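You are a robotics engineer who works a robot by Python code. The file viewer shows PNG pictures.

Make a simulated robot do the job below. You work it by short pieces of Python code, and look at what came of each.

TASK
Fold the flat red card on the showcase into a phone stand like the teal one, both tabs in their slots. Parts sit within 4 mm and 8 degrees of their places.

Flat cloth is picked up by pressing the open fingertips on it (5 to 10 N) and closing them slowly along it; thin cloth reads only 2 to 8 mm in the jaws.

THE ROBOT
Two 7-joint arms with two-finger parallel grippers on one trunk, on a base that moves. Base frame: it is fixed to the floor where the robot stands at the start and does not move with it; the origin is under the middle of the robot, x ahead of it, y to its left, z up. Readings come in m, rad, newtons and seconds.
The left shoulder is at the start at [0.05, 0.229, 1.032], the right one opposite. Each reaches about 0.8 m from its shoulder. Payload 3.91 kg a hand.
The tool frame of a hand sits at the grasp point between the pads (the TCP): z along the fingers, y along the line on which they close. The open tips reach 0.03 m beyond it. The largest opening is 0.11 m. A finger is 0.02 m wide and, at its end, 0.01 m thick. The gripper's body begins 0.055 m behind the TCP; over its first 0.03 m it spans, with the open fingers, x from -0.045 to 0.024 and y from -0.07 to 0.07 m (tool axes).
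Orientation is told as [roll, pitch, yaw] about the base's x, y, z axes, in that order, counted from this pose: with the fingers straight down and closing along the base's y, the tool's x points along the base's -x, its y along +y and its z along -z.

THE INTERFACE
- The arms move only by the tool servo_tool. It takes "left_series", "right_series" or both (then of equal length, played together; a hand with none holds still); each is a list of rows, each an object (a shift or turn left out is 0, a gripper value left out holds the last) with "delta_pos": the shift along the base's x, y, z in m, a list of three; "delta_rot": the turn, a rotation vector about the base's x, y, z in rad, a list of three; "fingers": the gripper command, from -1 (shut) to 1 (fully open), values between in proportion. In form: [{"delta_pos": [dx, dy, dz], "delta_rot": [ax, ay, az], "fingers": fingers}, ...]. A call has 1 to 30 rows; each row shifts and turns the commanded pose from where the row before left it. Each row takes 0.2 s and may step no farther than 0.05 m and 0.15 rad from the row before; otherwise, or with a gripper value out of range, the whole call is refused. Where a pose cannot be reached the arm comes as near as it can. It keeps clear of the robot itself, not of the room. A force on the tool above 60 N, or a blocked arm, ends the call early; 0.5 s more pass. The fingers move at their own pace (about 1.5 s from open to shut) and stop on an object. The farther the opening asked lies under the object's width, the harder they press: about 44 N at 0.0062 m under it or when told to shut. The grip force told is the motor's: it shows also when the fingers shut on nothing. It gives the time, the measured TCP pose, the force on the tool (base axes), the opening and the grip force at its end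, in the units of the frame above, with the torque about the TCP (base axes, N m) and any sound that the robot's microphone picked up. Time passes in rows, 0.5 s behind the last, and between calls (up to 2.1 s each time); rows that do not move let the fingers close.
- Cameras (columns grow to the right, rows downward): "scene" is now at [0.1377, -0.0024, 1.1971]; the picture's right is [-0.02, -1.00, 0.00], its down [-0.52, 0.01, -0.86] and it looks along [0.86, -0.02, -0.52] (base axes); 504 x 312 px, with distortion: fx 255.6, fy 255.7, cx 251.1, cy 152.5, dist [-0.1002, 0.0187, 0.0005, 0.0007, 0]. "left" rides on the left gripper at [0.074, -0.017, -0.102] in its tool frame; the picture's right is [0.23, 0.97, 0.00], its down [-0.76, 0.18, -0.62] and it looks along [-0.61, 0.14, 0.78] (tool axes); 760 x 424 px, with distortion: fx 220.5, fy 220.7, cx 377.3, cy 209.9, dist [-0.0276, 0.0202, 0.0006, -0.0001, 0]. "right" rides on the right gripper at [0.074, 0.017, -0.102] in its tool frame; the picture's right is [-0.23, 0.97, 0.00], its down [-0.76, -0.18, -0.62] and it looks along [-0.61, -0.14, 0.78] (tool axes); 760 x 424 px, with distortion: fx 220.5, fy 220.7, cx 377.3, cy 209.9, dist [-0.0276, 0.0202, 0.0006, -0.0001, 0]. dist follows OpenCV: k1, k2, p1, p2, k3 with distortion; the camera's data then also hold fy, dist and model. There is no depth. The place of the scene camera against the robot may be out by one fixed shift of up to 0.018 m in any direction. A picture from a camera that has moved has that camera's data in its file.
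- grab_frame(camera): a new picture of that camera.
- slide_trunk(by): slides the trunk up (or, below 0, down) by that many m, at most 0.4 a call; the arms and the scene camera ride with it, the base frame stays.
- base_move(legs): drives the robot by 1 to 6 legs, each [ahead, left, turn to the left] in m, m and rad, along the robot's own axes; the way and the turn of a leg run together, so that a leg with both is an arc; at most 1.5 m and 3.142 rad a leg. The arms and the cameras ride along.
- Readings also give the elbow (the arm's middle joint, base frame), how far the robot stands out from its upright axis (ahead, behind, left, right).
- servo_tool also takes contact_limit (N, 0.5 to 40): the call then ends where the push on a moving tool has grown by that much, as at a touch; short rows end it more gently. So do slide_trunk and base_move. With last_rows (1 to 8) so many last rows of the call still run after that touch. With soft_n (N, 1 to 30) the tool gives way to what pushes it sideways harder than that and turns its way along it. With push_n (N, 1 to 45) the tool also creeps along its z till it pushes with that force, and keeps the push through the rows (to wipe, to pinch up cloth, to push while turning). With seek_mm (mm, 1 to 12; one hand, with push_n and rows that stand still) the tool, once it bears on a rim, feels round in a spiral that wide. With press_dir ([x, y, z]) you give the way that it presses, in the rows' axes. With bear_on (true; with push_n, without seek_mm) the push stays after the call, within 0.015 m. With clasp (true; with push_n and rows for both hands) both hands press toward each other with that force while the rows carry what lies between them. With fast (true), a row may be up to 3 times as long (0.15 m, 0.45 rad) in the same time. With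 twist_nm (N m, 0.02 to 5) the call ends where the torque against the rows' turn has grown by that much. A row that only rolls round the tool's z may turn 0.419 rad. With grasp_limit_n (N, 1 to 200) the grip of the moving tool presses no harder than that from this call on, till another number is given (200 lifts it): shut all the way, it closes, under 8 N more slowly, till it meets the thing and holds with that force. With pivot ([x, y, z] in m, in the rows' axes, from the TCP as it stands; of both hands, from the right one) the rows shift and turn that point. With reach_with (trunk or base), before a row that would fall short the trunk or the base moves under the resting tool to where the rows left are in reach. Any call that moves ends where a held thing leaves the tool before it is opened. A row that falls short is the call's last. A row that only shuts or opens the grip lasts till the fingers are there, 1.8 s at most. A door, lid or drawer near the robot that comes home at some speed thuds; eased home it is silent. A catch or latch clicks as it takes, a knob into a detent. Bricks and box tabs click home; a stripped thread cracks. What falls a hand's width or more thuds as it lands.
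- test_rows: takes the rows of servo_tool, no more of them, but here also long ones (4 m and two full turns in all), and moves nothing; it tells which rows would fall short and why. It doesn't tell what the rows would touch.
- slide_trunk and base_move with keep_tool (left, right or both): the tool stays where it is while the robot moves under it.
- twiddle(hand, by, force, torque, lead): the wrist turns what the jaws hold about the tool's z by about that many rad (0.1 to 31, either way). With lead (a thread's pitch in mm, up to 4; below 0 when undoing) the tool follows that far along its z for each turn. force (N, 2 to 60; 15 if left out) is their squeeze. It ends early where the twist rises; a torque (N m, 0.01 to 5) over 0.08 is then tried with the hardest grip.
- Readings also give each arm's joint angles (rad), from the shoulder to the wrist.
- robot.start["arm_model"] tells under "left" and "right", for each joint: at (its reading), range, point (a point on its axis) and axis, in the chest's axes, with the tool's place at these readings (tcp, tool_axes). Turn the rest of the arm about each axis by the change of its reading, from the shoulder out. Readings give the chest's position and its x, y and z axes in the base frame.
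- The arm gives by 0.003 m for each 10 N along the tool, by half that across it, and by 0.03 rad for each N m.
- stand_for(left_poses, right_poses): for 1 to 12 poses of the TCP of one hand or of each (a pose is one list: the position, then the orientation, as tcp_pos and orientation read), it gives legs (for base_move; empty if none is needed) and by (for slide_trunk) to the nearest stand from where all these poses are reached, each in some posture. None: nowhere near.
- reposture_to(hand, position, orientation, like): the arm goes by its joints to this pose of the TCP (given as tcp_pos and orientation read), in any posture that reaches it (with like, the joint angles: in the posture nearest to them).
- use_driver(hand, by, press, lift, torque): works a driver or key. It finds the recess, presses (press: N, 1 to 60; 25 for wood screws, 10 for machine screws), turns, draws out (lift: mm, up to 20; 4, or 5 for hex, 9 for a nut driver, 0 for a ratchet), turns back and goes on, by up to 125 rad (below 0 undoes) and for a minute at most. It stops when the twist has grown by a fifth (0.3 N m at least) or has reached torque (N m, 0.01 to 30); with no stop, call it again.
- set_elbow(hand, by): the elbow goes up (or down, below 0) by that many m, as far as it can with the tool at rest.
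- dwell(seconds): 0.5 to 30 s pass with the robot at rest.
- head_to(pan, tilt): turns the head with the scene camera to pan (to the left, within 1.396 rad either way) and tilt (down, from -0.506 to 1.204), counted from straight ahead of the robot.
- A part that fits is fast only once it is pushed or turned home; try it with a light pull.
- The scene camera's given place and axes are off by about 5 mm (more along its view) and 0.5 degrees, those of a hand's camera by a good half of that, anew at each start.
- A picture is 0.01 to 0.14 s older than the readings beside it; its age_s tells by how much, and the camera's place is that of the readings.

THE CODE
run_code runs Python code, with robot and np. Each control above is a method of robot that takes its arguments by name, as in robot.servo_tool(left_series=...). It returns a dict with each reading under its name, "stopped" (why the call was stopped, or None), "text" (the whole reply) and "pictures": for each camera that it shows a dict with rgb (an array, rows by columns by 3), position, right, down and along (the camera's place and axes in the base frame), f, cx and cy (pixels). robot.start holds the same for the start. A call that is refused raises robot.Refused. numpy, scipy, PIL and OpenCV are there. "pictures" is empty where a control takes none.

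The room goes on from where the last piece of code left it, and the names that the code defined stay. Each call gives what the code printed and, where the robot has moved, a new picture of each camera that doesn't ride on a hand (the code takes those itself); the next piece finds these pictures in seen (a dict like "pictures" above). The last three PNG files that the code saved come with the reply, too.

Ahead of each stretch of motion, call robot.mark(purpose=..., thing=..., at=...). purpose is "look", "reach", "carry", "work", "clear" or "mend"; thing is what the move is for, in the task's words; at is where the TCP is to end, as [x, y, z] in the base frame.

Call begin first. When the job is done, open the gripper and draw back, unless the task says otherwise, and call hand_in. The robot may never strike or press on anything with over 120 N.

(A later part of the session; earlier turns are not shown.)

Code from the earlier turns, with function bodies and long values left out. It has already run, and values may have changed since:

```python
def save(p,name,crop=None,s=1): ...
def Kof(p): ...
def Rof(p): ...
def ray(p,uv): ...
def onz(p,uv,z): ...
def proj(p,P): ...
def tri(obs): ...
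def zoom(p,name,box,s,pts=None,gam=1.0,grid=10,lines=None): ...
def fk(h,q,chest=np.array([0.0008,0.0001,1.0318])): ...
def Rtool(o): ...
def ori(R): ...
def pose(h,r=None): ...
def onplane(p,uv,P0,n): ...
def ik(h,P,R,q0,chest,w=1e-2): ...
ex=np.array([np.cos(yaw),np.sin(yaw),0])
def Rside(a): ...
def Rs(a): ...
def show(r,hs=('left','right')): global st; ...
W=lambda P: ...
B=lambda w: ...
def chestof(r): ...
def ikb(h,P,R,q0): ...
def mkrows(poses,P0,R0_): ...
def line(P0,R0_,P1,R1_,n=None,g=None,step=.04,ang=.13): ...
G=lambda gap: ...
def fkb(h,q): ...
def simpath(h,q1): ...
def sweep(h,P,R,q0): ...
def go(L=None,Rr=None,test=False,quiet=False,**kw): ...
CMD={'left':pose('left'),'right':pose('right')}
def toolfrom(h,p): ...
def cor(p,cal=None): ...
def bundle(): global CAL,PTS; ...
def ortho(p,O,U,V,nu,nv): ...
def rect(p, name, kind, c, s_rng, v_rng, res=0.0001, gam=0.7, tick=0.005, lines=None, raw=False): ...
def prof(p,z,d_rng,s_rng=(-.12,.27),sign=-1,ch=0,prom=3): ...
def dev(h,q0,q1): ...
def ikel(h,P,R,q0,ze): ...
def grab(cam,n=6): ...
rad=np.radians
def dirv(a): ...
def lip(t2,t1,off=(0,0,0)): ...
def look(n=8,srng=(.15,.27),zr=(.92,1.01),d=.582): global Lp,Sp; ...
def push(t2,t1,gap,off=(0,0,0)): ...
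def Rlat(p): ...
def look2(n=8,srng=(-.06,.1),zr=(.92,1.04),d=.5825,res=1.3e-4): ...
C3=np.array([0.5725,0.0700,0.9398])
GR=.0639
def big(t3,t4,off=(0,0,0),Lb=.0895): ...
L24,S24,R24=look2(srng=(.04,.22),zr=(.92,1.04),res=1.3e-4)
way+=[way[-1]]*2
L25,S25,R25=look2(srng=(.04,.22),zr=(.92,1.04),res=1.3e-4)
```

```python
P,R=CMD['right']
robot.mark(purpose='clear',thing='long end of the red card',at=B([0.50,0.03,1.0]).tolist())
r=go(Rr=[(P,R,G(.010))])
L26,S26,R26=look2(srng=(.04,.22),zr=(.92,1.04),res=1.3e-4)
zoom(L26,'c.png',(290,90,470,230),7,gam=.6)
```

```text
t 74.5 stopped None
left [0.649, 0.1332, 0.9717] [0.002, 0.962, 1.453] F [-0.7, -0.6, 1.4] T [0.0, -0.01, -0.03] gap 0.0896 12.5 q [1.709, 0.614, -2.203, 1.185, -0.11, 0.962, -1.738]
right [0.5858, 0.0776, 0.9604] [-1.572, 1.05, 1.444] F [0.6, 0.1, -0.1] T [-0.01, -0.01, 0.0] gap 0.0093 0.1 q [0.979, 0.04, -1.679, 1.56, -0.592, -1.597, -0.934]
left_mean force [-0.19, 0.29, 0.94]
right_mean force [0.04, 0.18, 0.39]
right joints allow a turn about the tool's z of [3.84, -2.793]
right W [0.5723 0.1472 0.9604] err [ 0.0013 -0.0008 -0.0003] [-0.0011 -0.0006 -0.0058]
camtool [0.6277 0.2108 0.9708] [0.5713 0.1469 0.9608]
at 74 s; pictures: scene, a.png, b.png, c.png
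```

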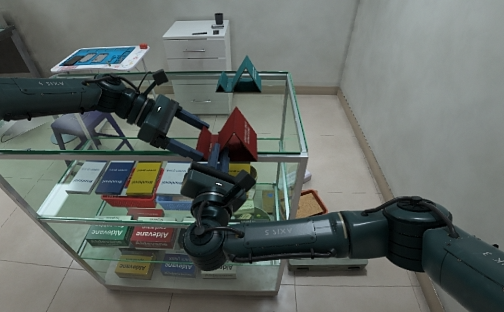

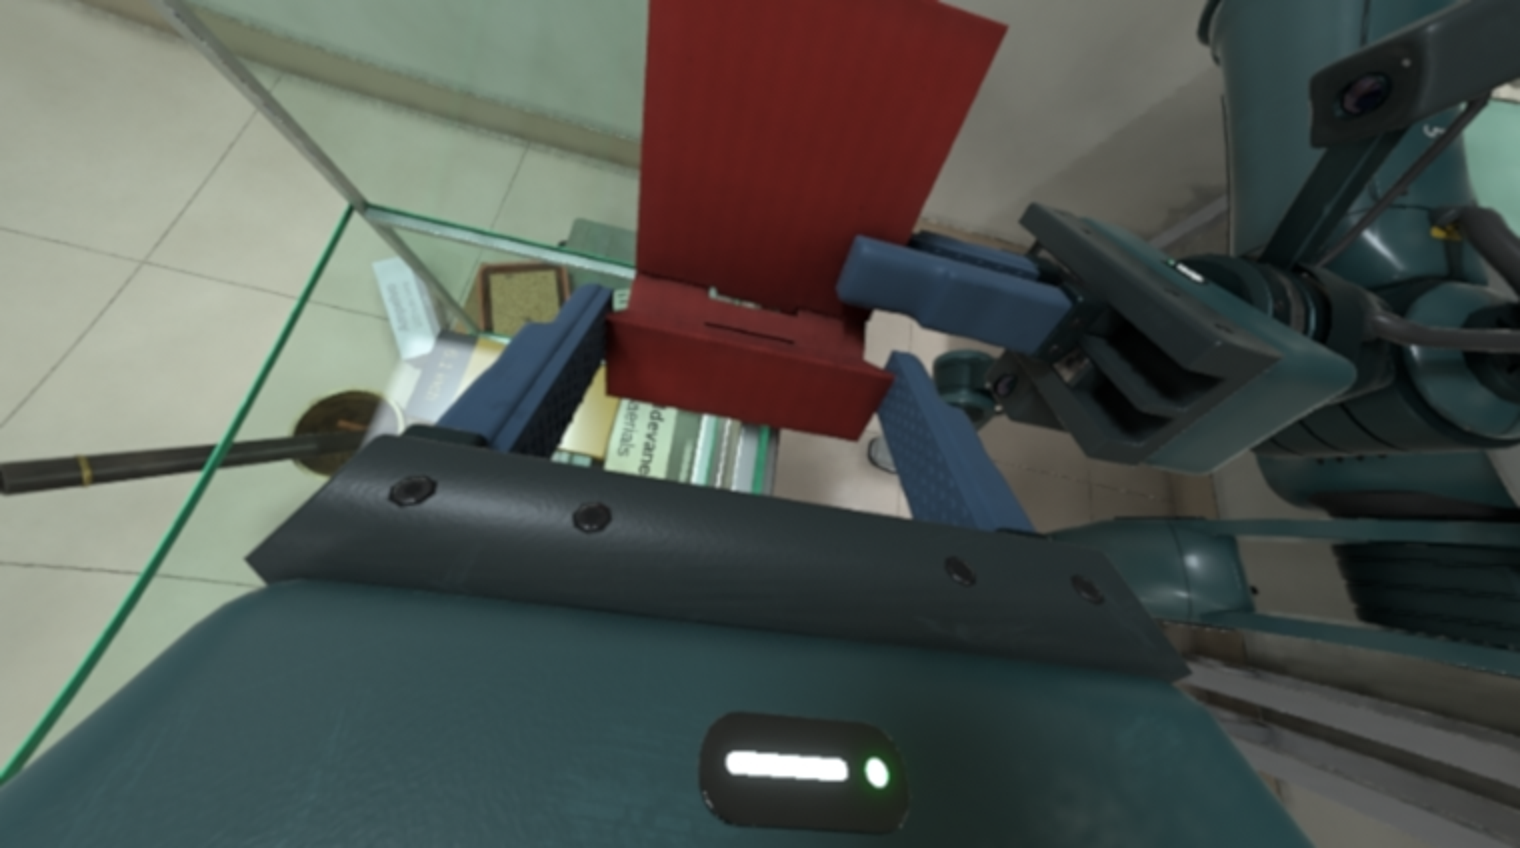

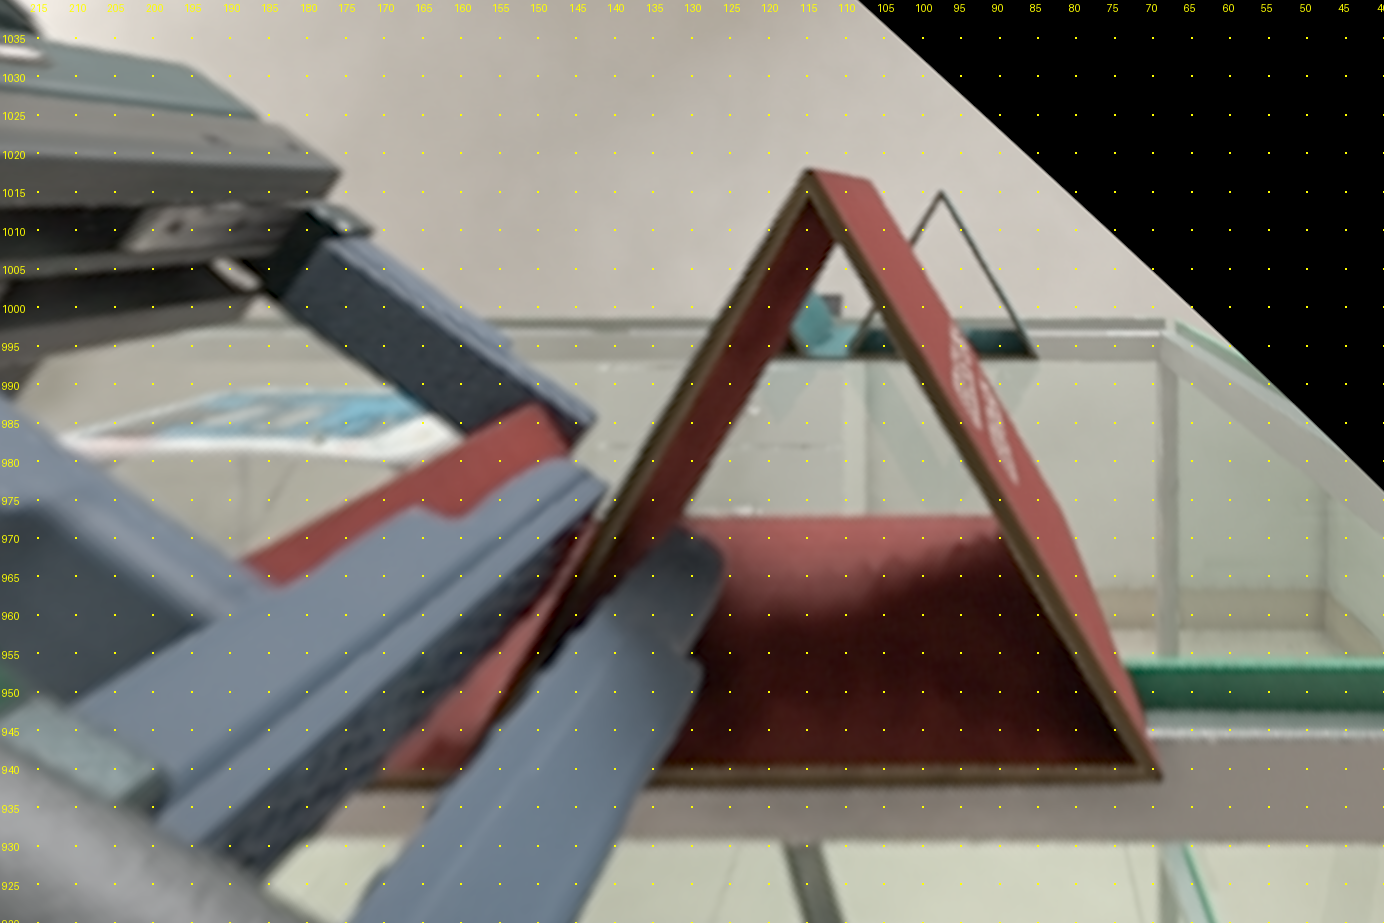

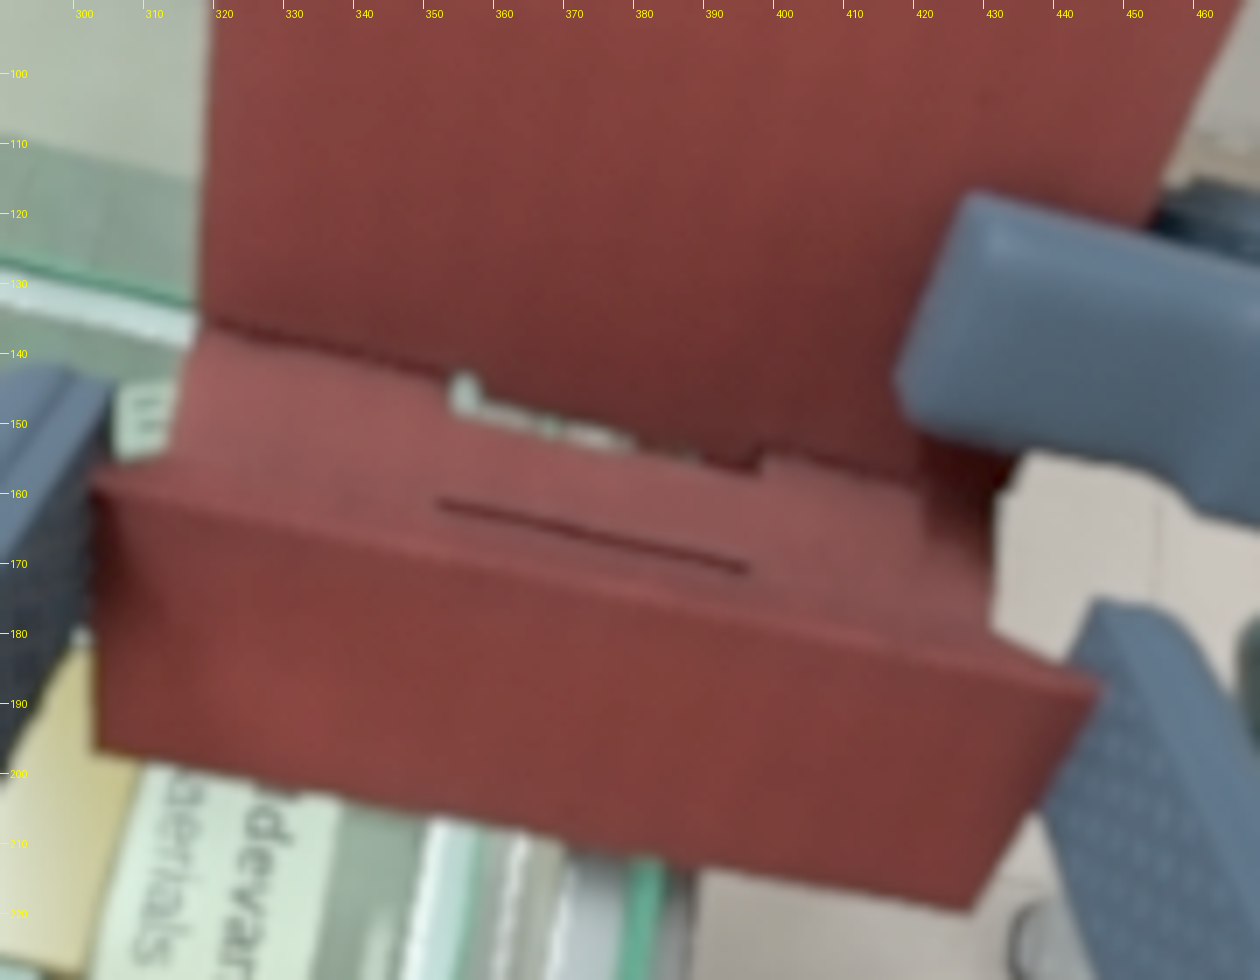

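```python
PL,RL=CMD['left'];PR,RR=CMD['right'];w=W(PR)
ts=[0,0,.04,.14,.28,.44,.6,.76,.88,.96,1]
wl=[(PL+ex*.088*t+[0,0,.0012*min(1,t*6)],RL,None) for t in ts]
pts=[(.562,w[1],w[2]+.001),(.548,w[1],w[2]+.001),(.532,w[1]-.002,w[2]+.002)]+[tuple(np.array([.532,w[1]-.002,w[2]+.002])+t*np.array([-.022,-.09,.025])) for t in (.1,.24,.4,.56,.72,.86,.95,1)]
wr=[(B(p),RR,1 if i>=4 else None) for i,p in enumerate(pts)]
t=robot.test_rows(left_series=mkrows(wl,*CMD['left']),right_series=mkrows(wr,*CMD['right']))['text'];print(t)
if t.startswith('every'):
    robot.mark(purpose='carry',thing='red phone stand (back onto the showcase)',at=wl[-1][0].tolist())
    r=go(L=wl,Rr=wr)
    L27,S27,R27=look2(srng=(.04,.23),zr=(.92,1.04),res=1.3e-4,d=.6705)
```

```text
left hand would fall short: row 11 (row 11: the arm is stretched; short by 0.003 m and 0.0 rad; the last pose is in reach with the trunk moved by -0.05 m; with reach_with the robot looks for a place from which the rows are in reach)
at 74 s; pictures: scene
```

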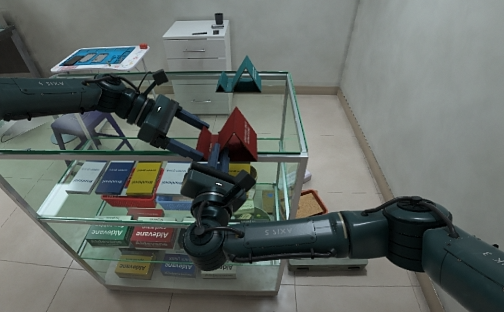

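```python
wl=[(PL+ex*.065*t+[0,0,.0012*min(1,t*6)],RL,None) for t in ts]
t=robot.test_rows(left_series=mkrows(wl,*CMD['left']),right_series=mkrows(wr,*CMD['right']))['text'];print(t)
if t.startswith('every'):
    robot.mark(purpose='carry',thing='red phone stand (back onto the showcase)',at=wl[-1][0].tolist())
    r=go(L=wl,Rr=wr)
    L27,S27,R27=look2(srng=(.04,.23),zr=(.92,1.04),res=1.3e-4,d=.6475)
```

```text
every row is in reach
t 77.1 stopped None
left [0.713, 0.1245, 0.9738] [0.002, 0.962, 1.454] F [0.0, -0.9, -0.3] T [-0.02, 0.01, -0.02] gap 0.0896 11.7 q [1.562, 0.379, -2.129, 0.642, -0.087, 1.237, -1.747]
right [0.5154, -0.0048, 0.9904] [-1.574, 1.05, 1.444] F [0.0, 0.0, -0.6] T [-0.01, 0.01, 0.0] gap 0.1095 0.0 q [0.979, 0.335, -1.724, 2.033, -0.649, -1.763, -1.011]
left joints allow a turn about the tool's z of [1.396, -4.887]
right joints allow a turn about the tool's z of [4.538, -3.142]
left W [0.693  0.209  0.9738] err [-0.0003 -0.0001  0.0014] [-0.0021  0.0011  0.0016]
right W [0.5123 0.0569 0.9904] err [0.0023 0.001  0.0027] [-0.0011 -0.0016 -0.004 ]
camtool [0.6921 0.2104 0.971 ] [0.5125 0.0559 0.9903]
at 77 s; pictures: scene, a.png, b.png, c.png
```

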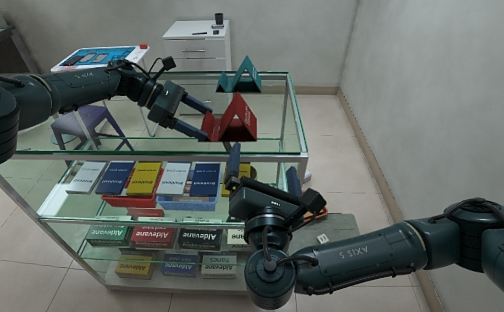

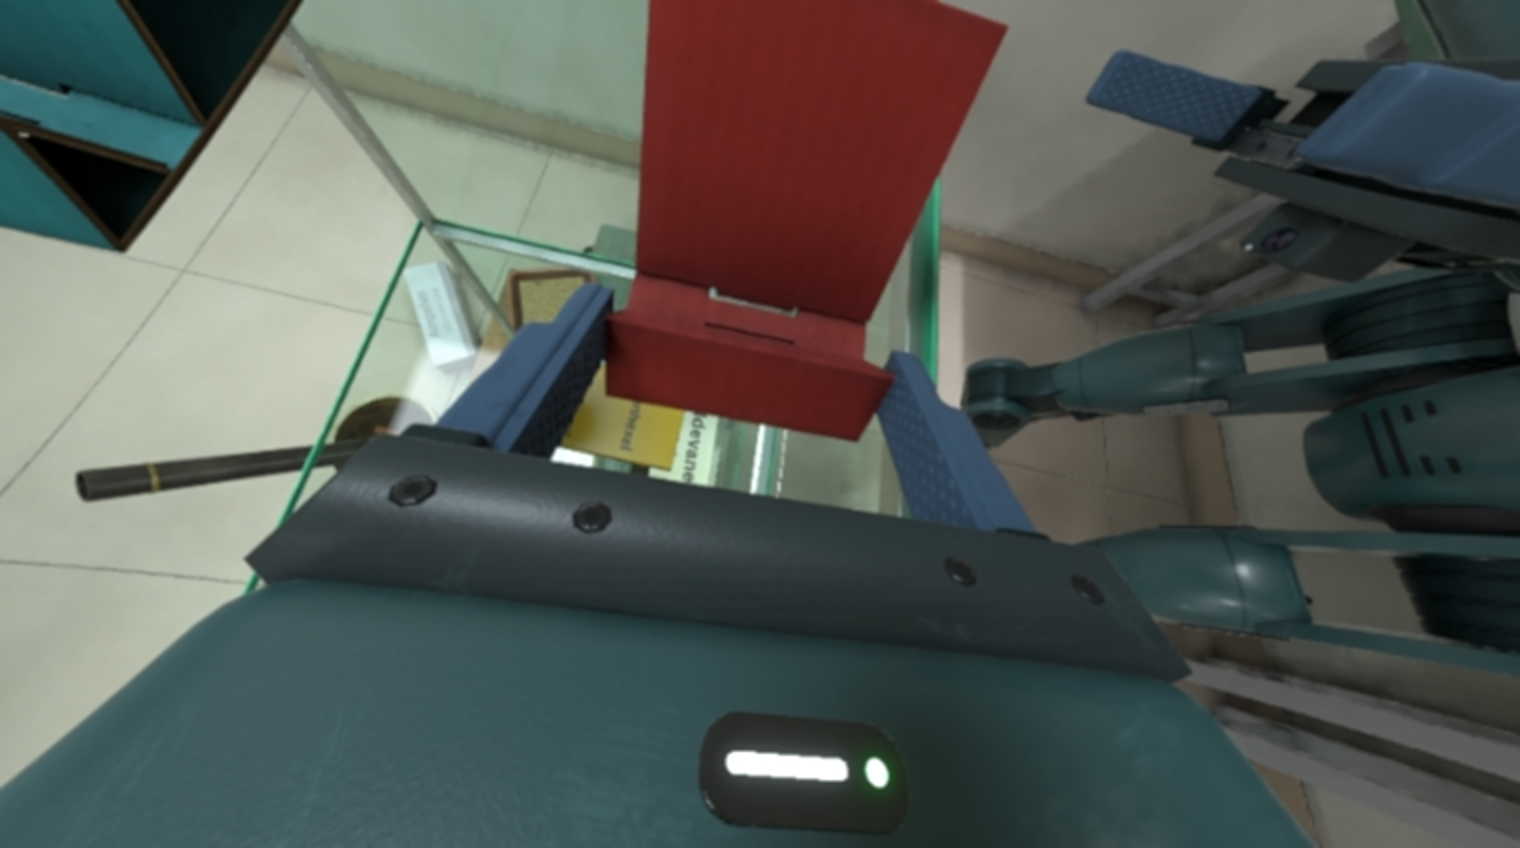

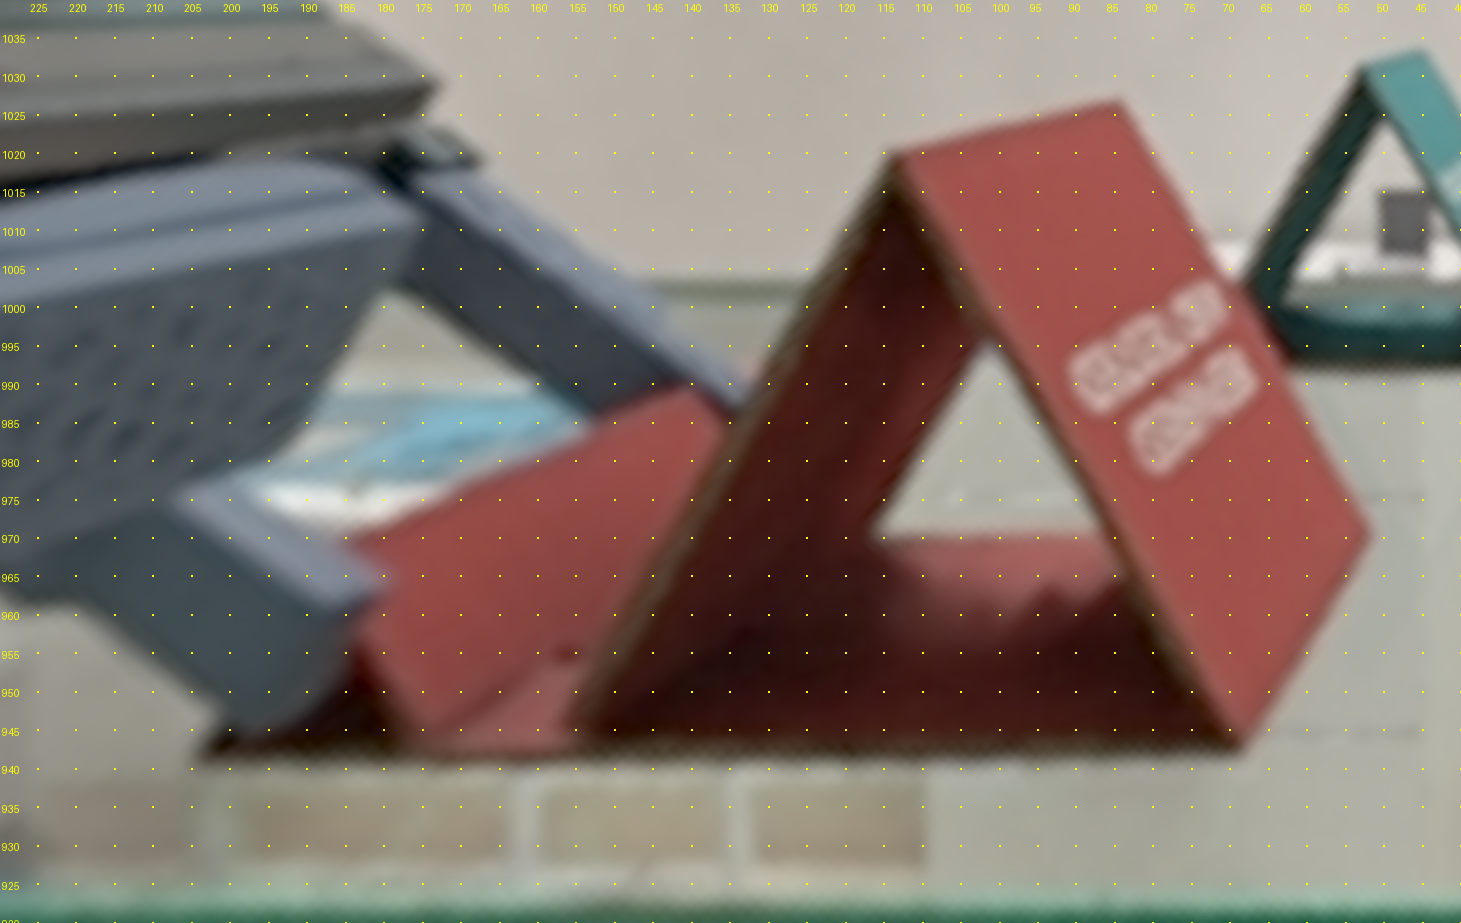

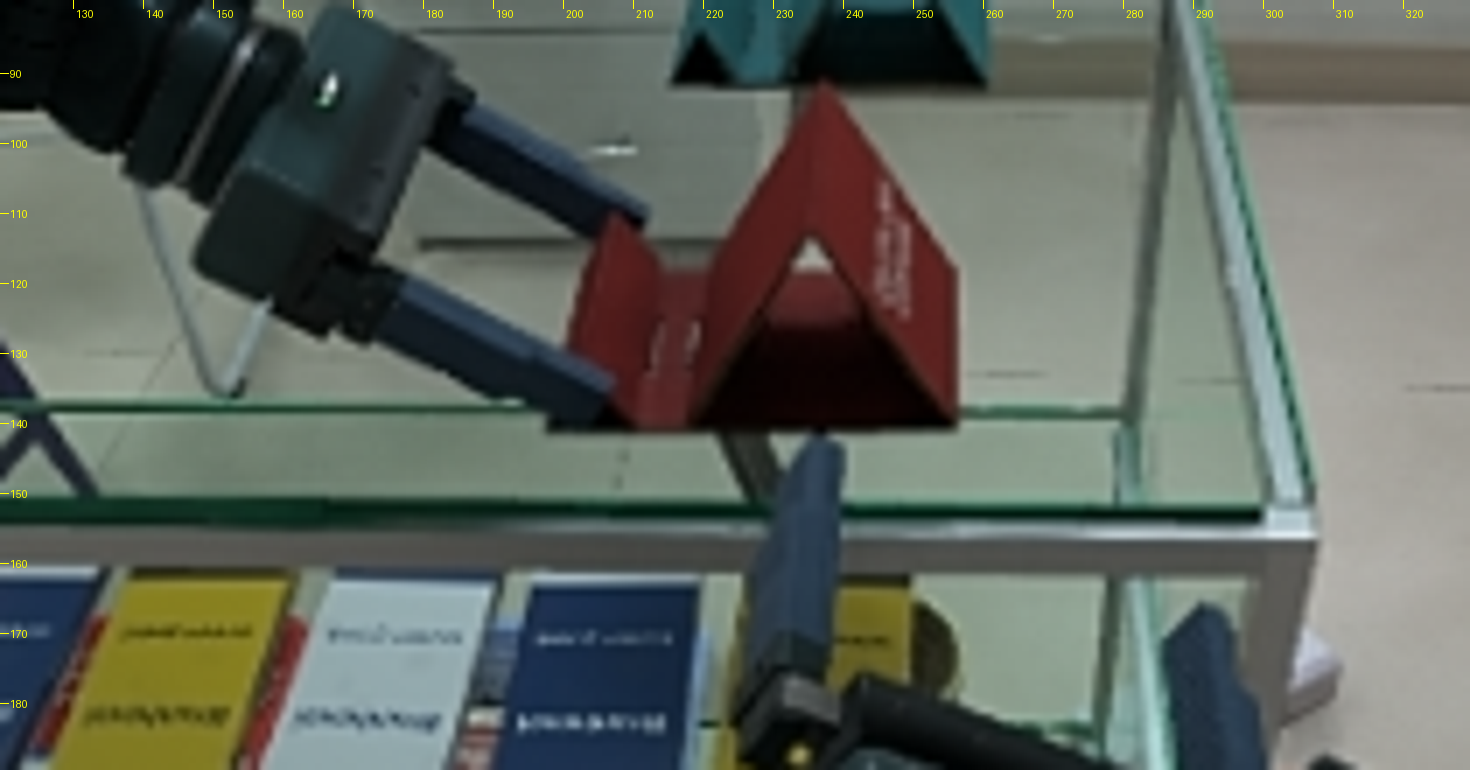

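```python
PL,RL=CMD['left'];Pd=PL+[0,0,-.0025]
r=go(L=[(PL+[0,0,-.0013],RL,None),(Pd,RL,None)],quiet=True)
Pa=Pd-RL[:,2]*.035+[0,0,.012];Pb=B([.63,.31,1.07])
robot.mark(purpose='clear',thing='red phone stand',at=Pb.tolist())
way=[(Pd,RL,1),(Pd+(Pa-Pd)*.2,RL,None),(Pd+(Pa-Pd)*.55,RL,None),(Pa,RL,None)]+[(Pa+(Pb-Pa)*t,RL,None) for t in (.22,.48,.72,.9,1)]
r=go(L=way)
L28,S28,R28=look2(srng=(.04,.23),zr=(.92,1.04),res=1.3e-4,d=.6475)
zoom(S28,'c.png',(170,45,300,165),8,gam=.7)
```

```text
t 77.9 stopped None
left [0.7138, 0.1241, 0.972] [0.004, 0.962, 1.454] F [0.6, 0.9, 2.1] T [0.02, 0.04, -0.03] gap 0.0896 12.3 q [1.559, 0.37, -2.128, 0.628, -0.086, 1.244, -1.745]
left joints allow a turn about the tool's z of [1.396, -4.887]
left W [0.6938 0.2087 0.972 ] err [ 0.0005 -0.0004  0.0021] [-0.0021  0.0023 -0.0001]
t 80.3 stopped None
left [0.6644, 0.2342, 1.0698] [0.002, 0.962, 1.454] F [-0.7, 0.5, 0.0] T [-0.02, -0.01, 0.04] gap 0.11 0.1 q [1.866, 0.784, -2.157, 1.094, -0.211, 1.278, -1.642]
right [0.5154, -0.0049, 0.99] [-1.574, 1.05, 1.444] F [0.5, -0.1, -0.1] T [0.01, -0.01, -0.01] gap 0.1095 0.1 q [0.979, 0.335, -1.724, 2.032, -0.649, -1.763, -1.009]
left joints allow a turn about the tool's z of [1.571, -4.712]
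left W [0.6316 0.3121 1.0698] err [ 0.0016  0.0021 -0.0002] [-0.0021  0.0011  0.0016]
camtool [0.6293 0.3125 1.0701] [0.5126 0.0559 0.9899]
at 80 s; pictures: scene, a.png, b.png, c.png
```

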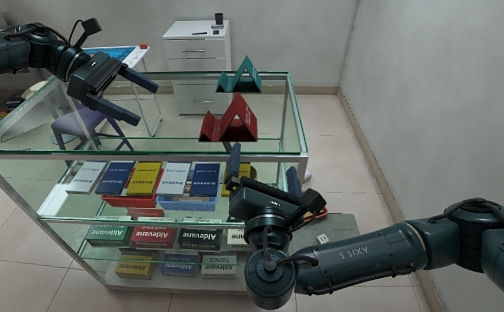

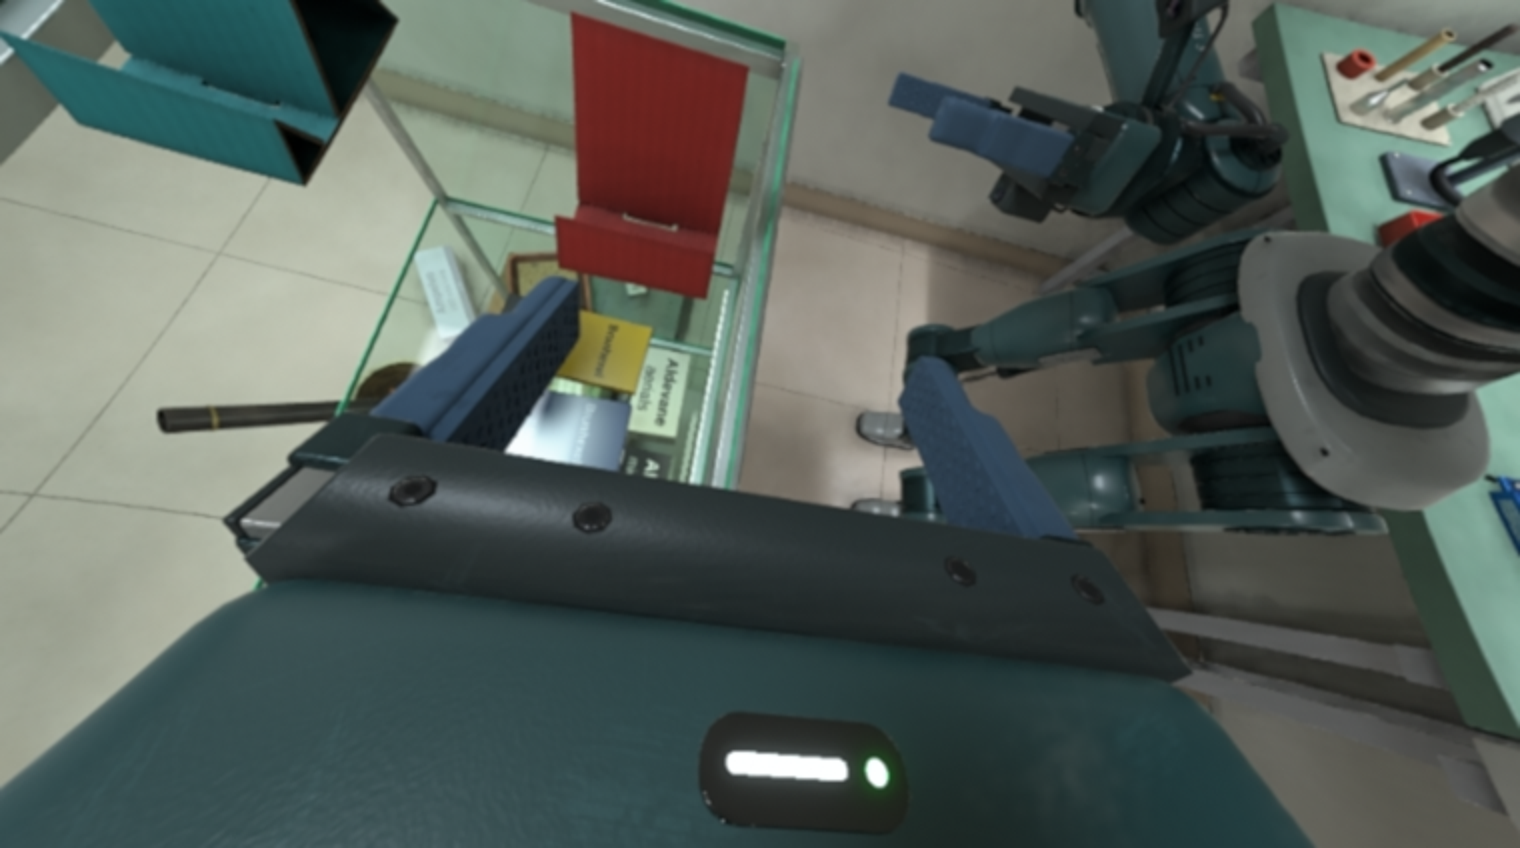

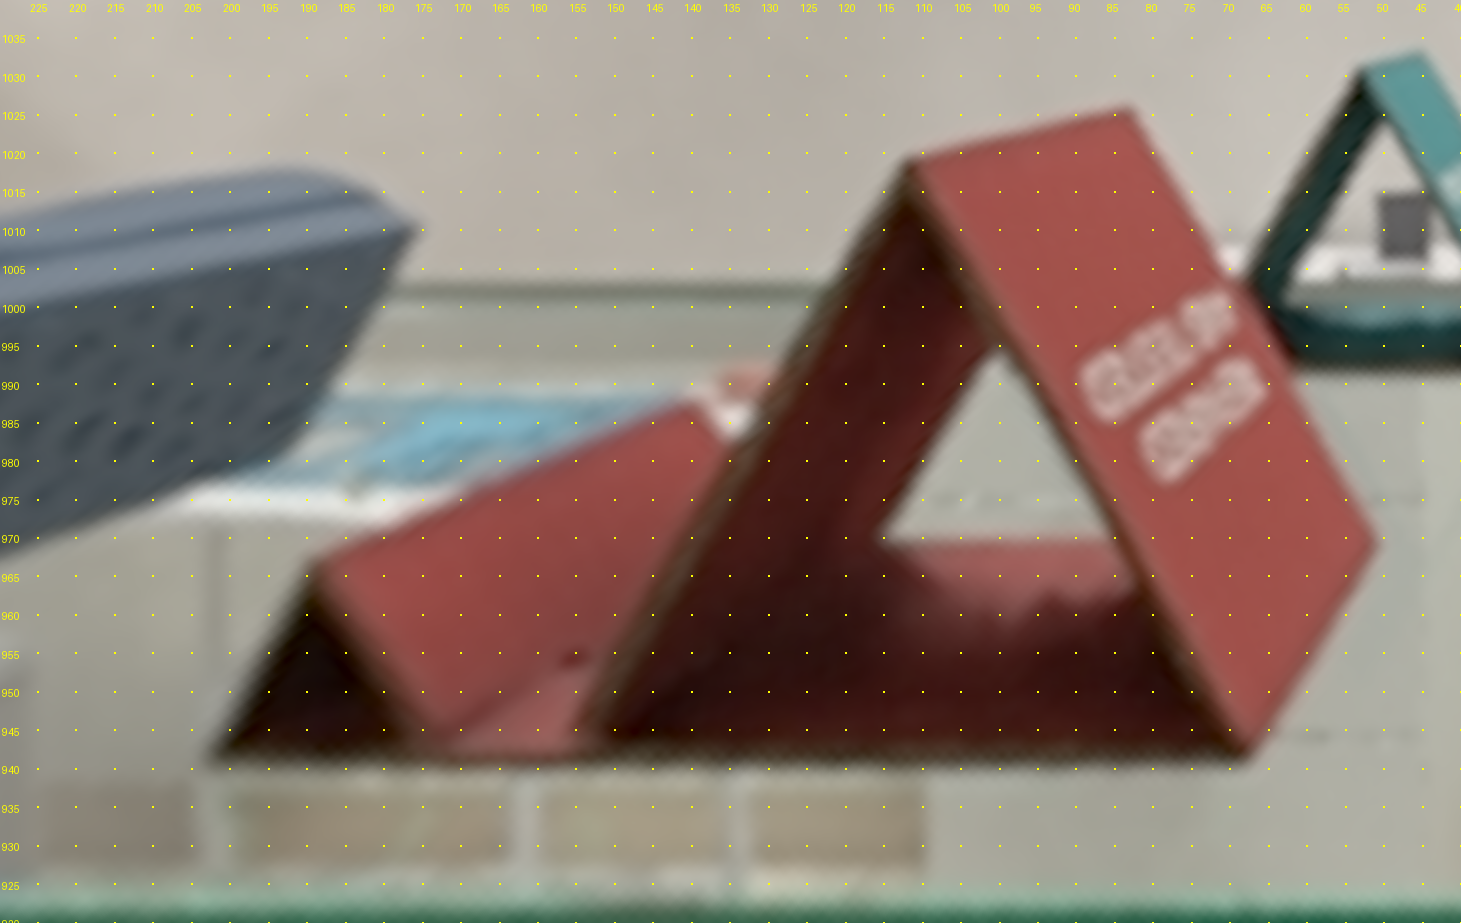

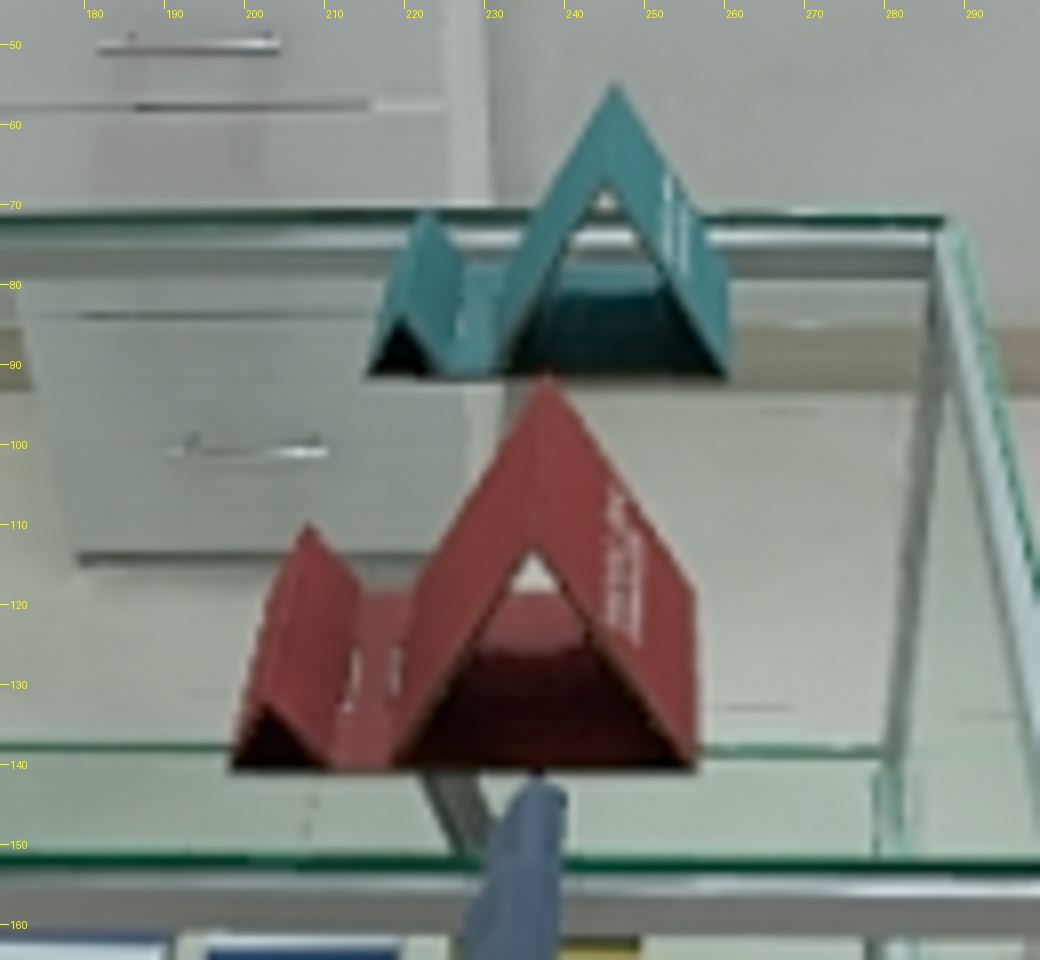

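Request:
hand_in()

```text
Handed in.
```

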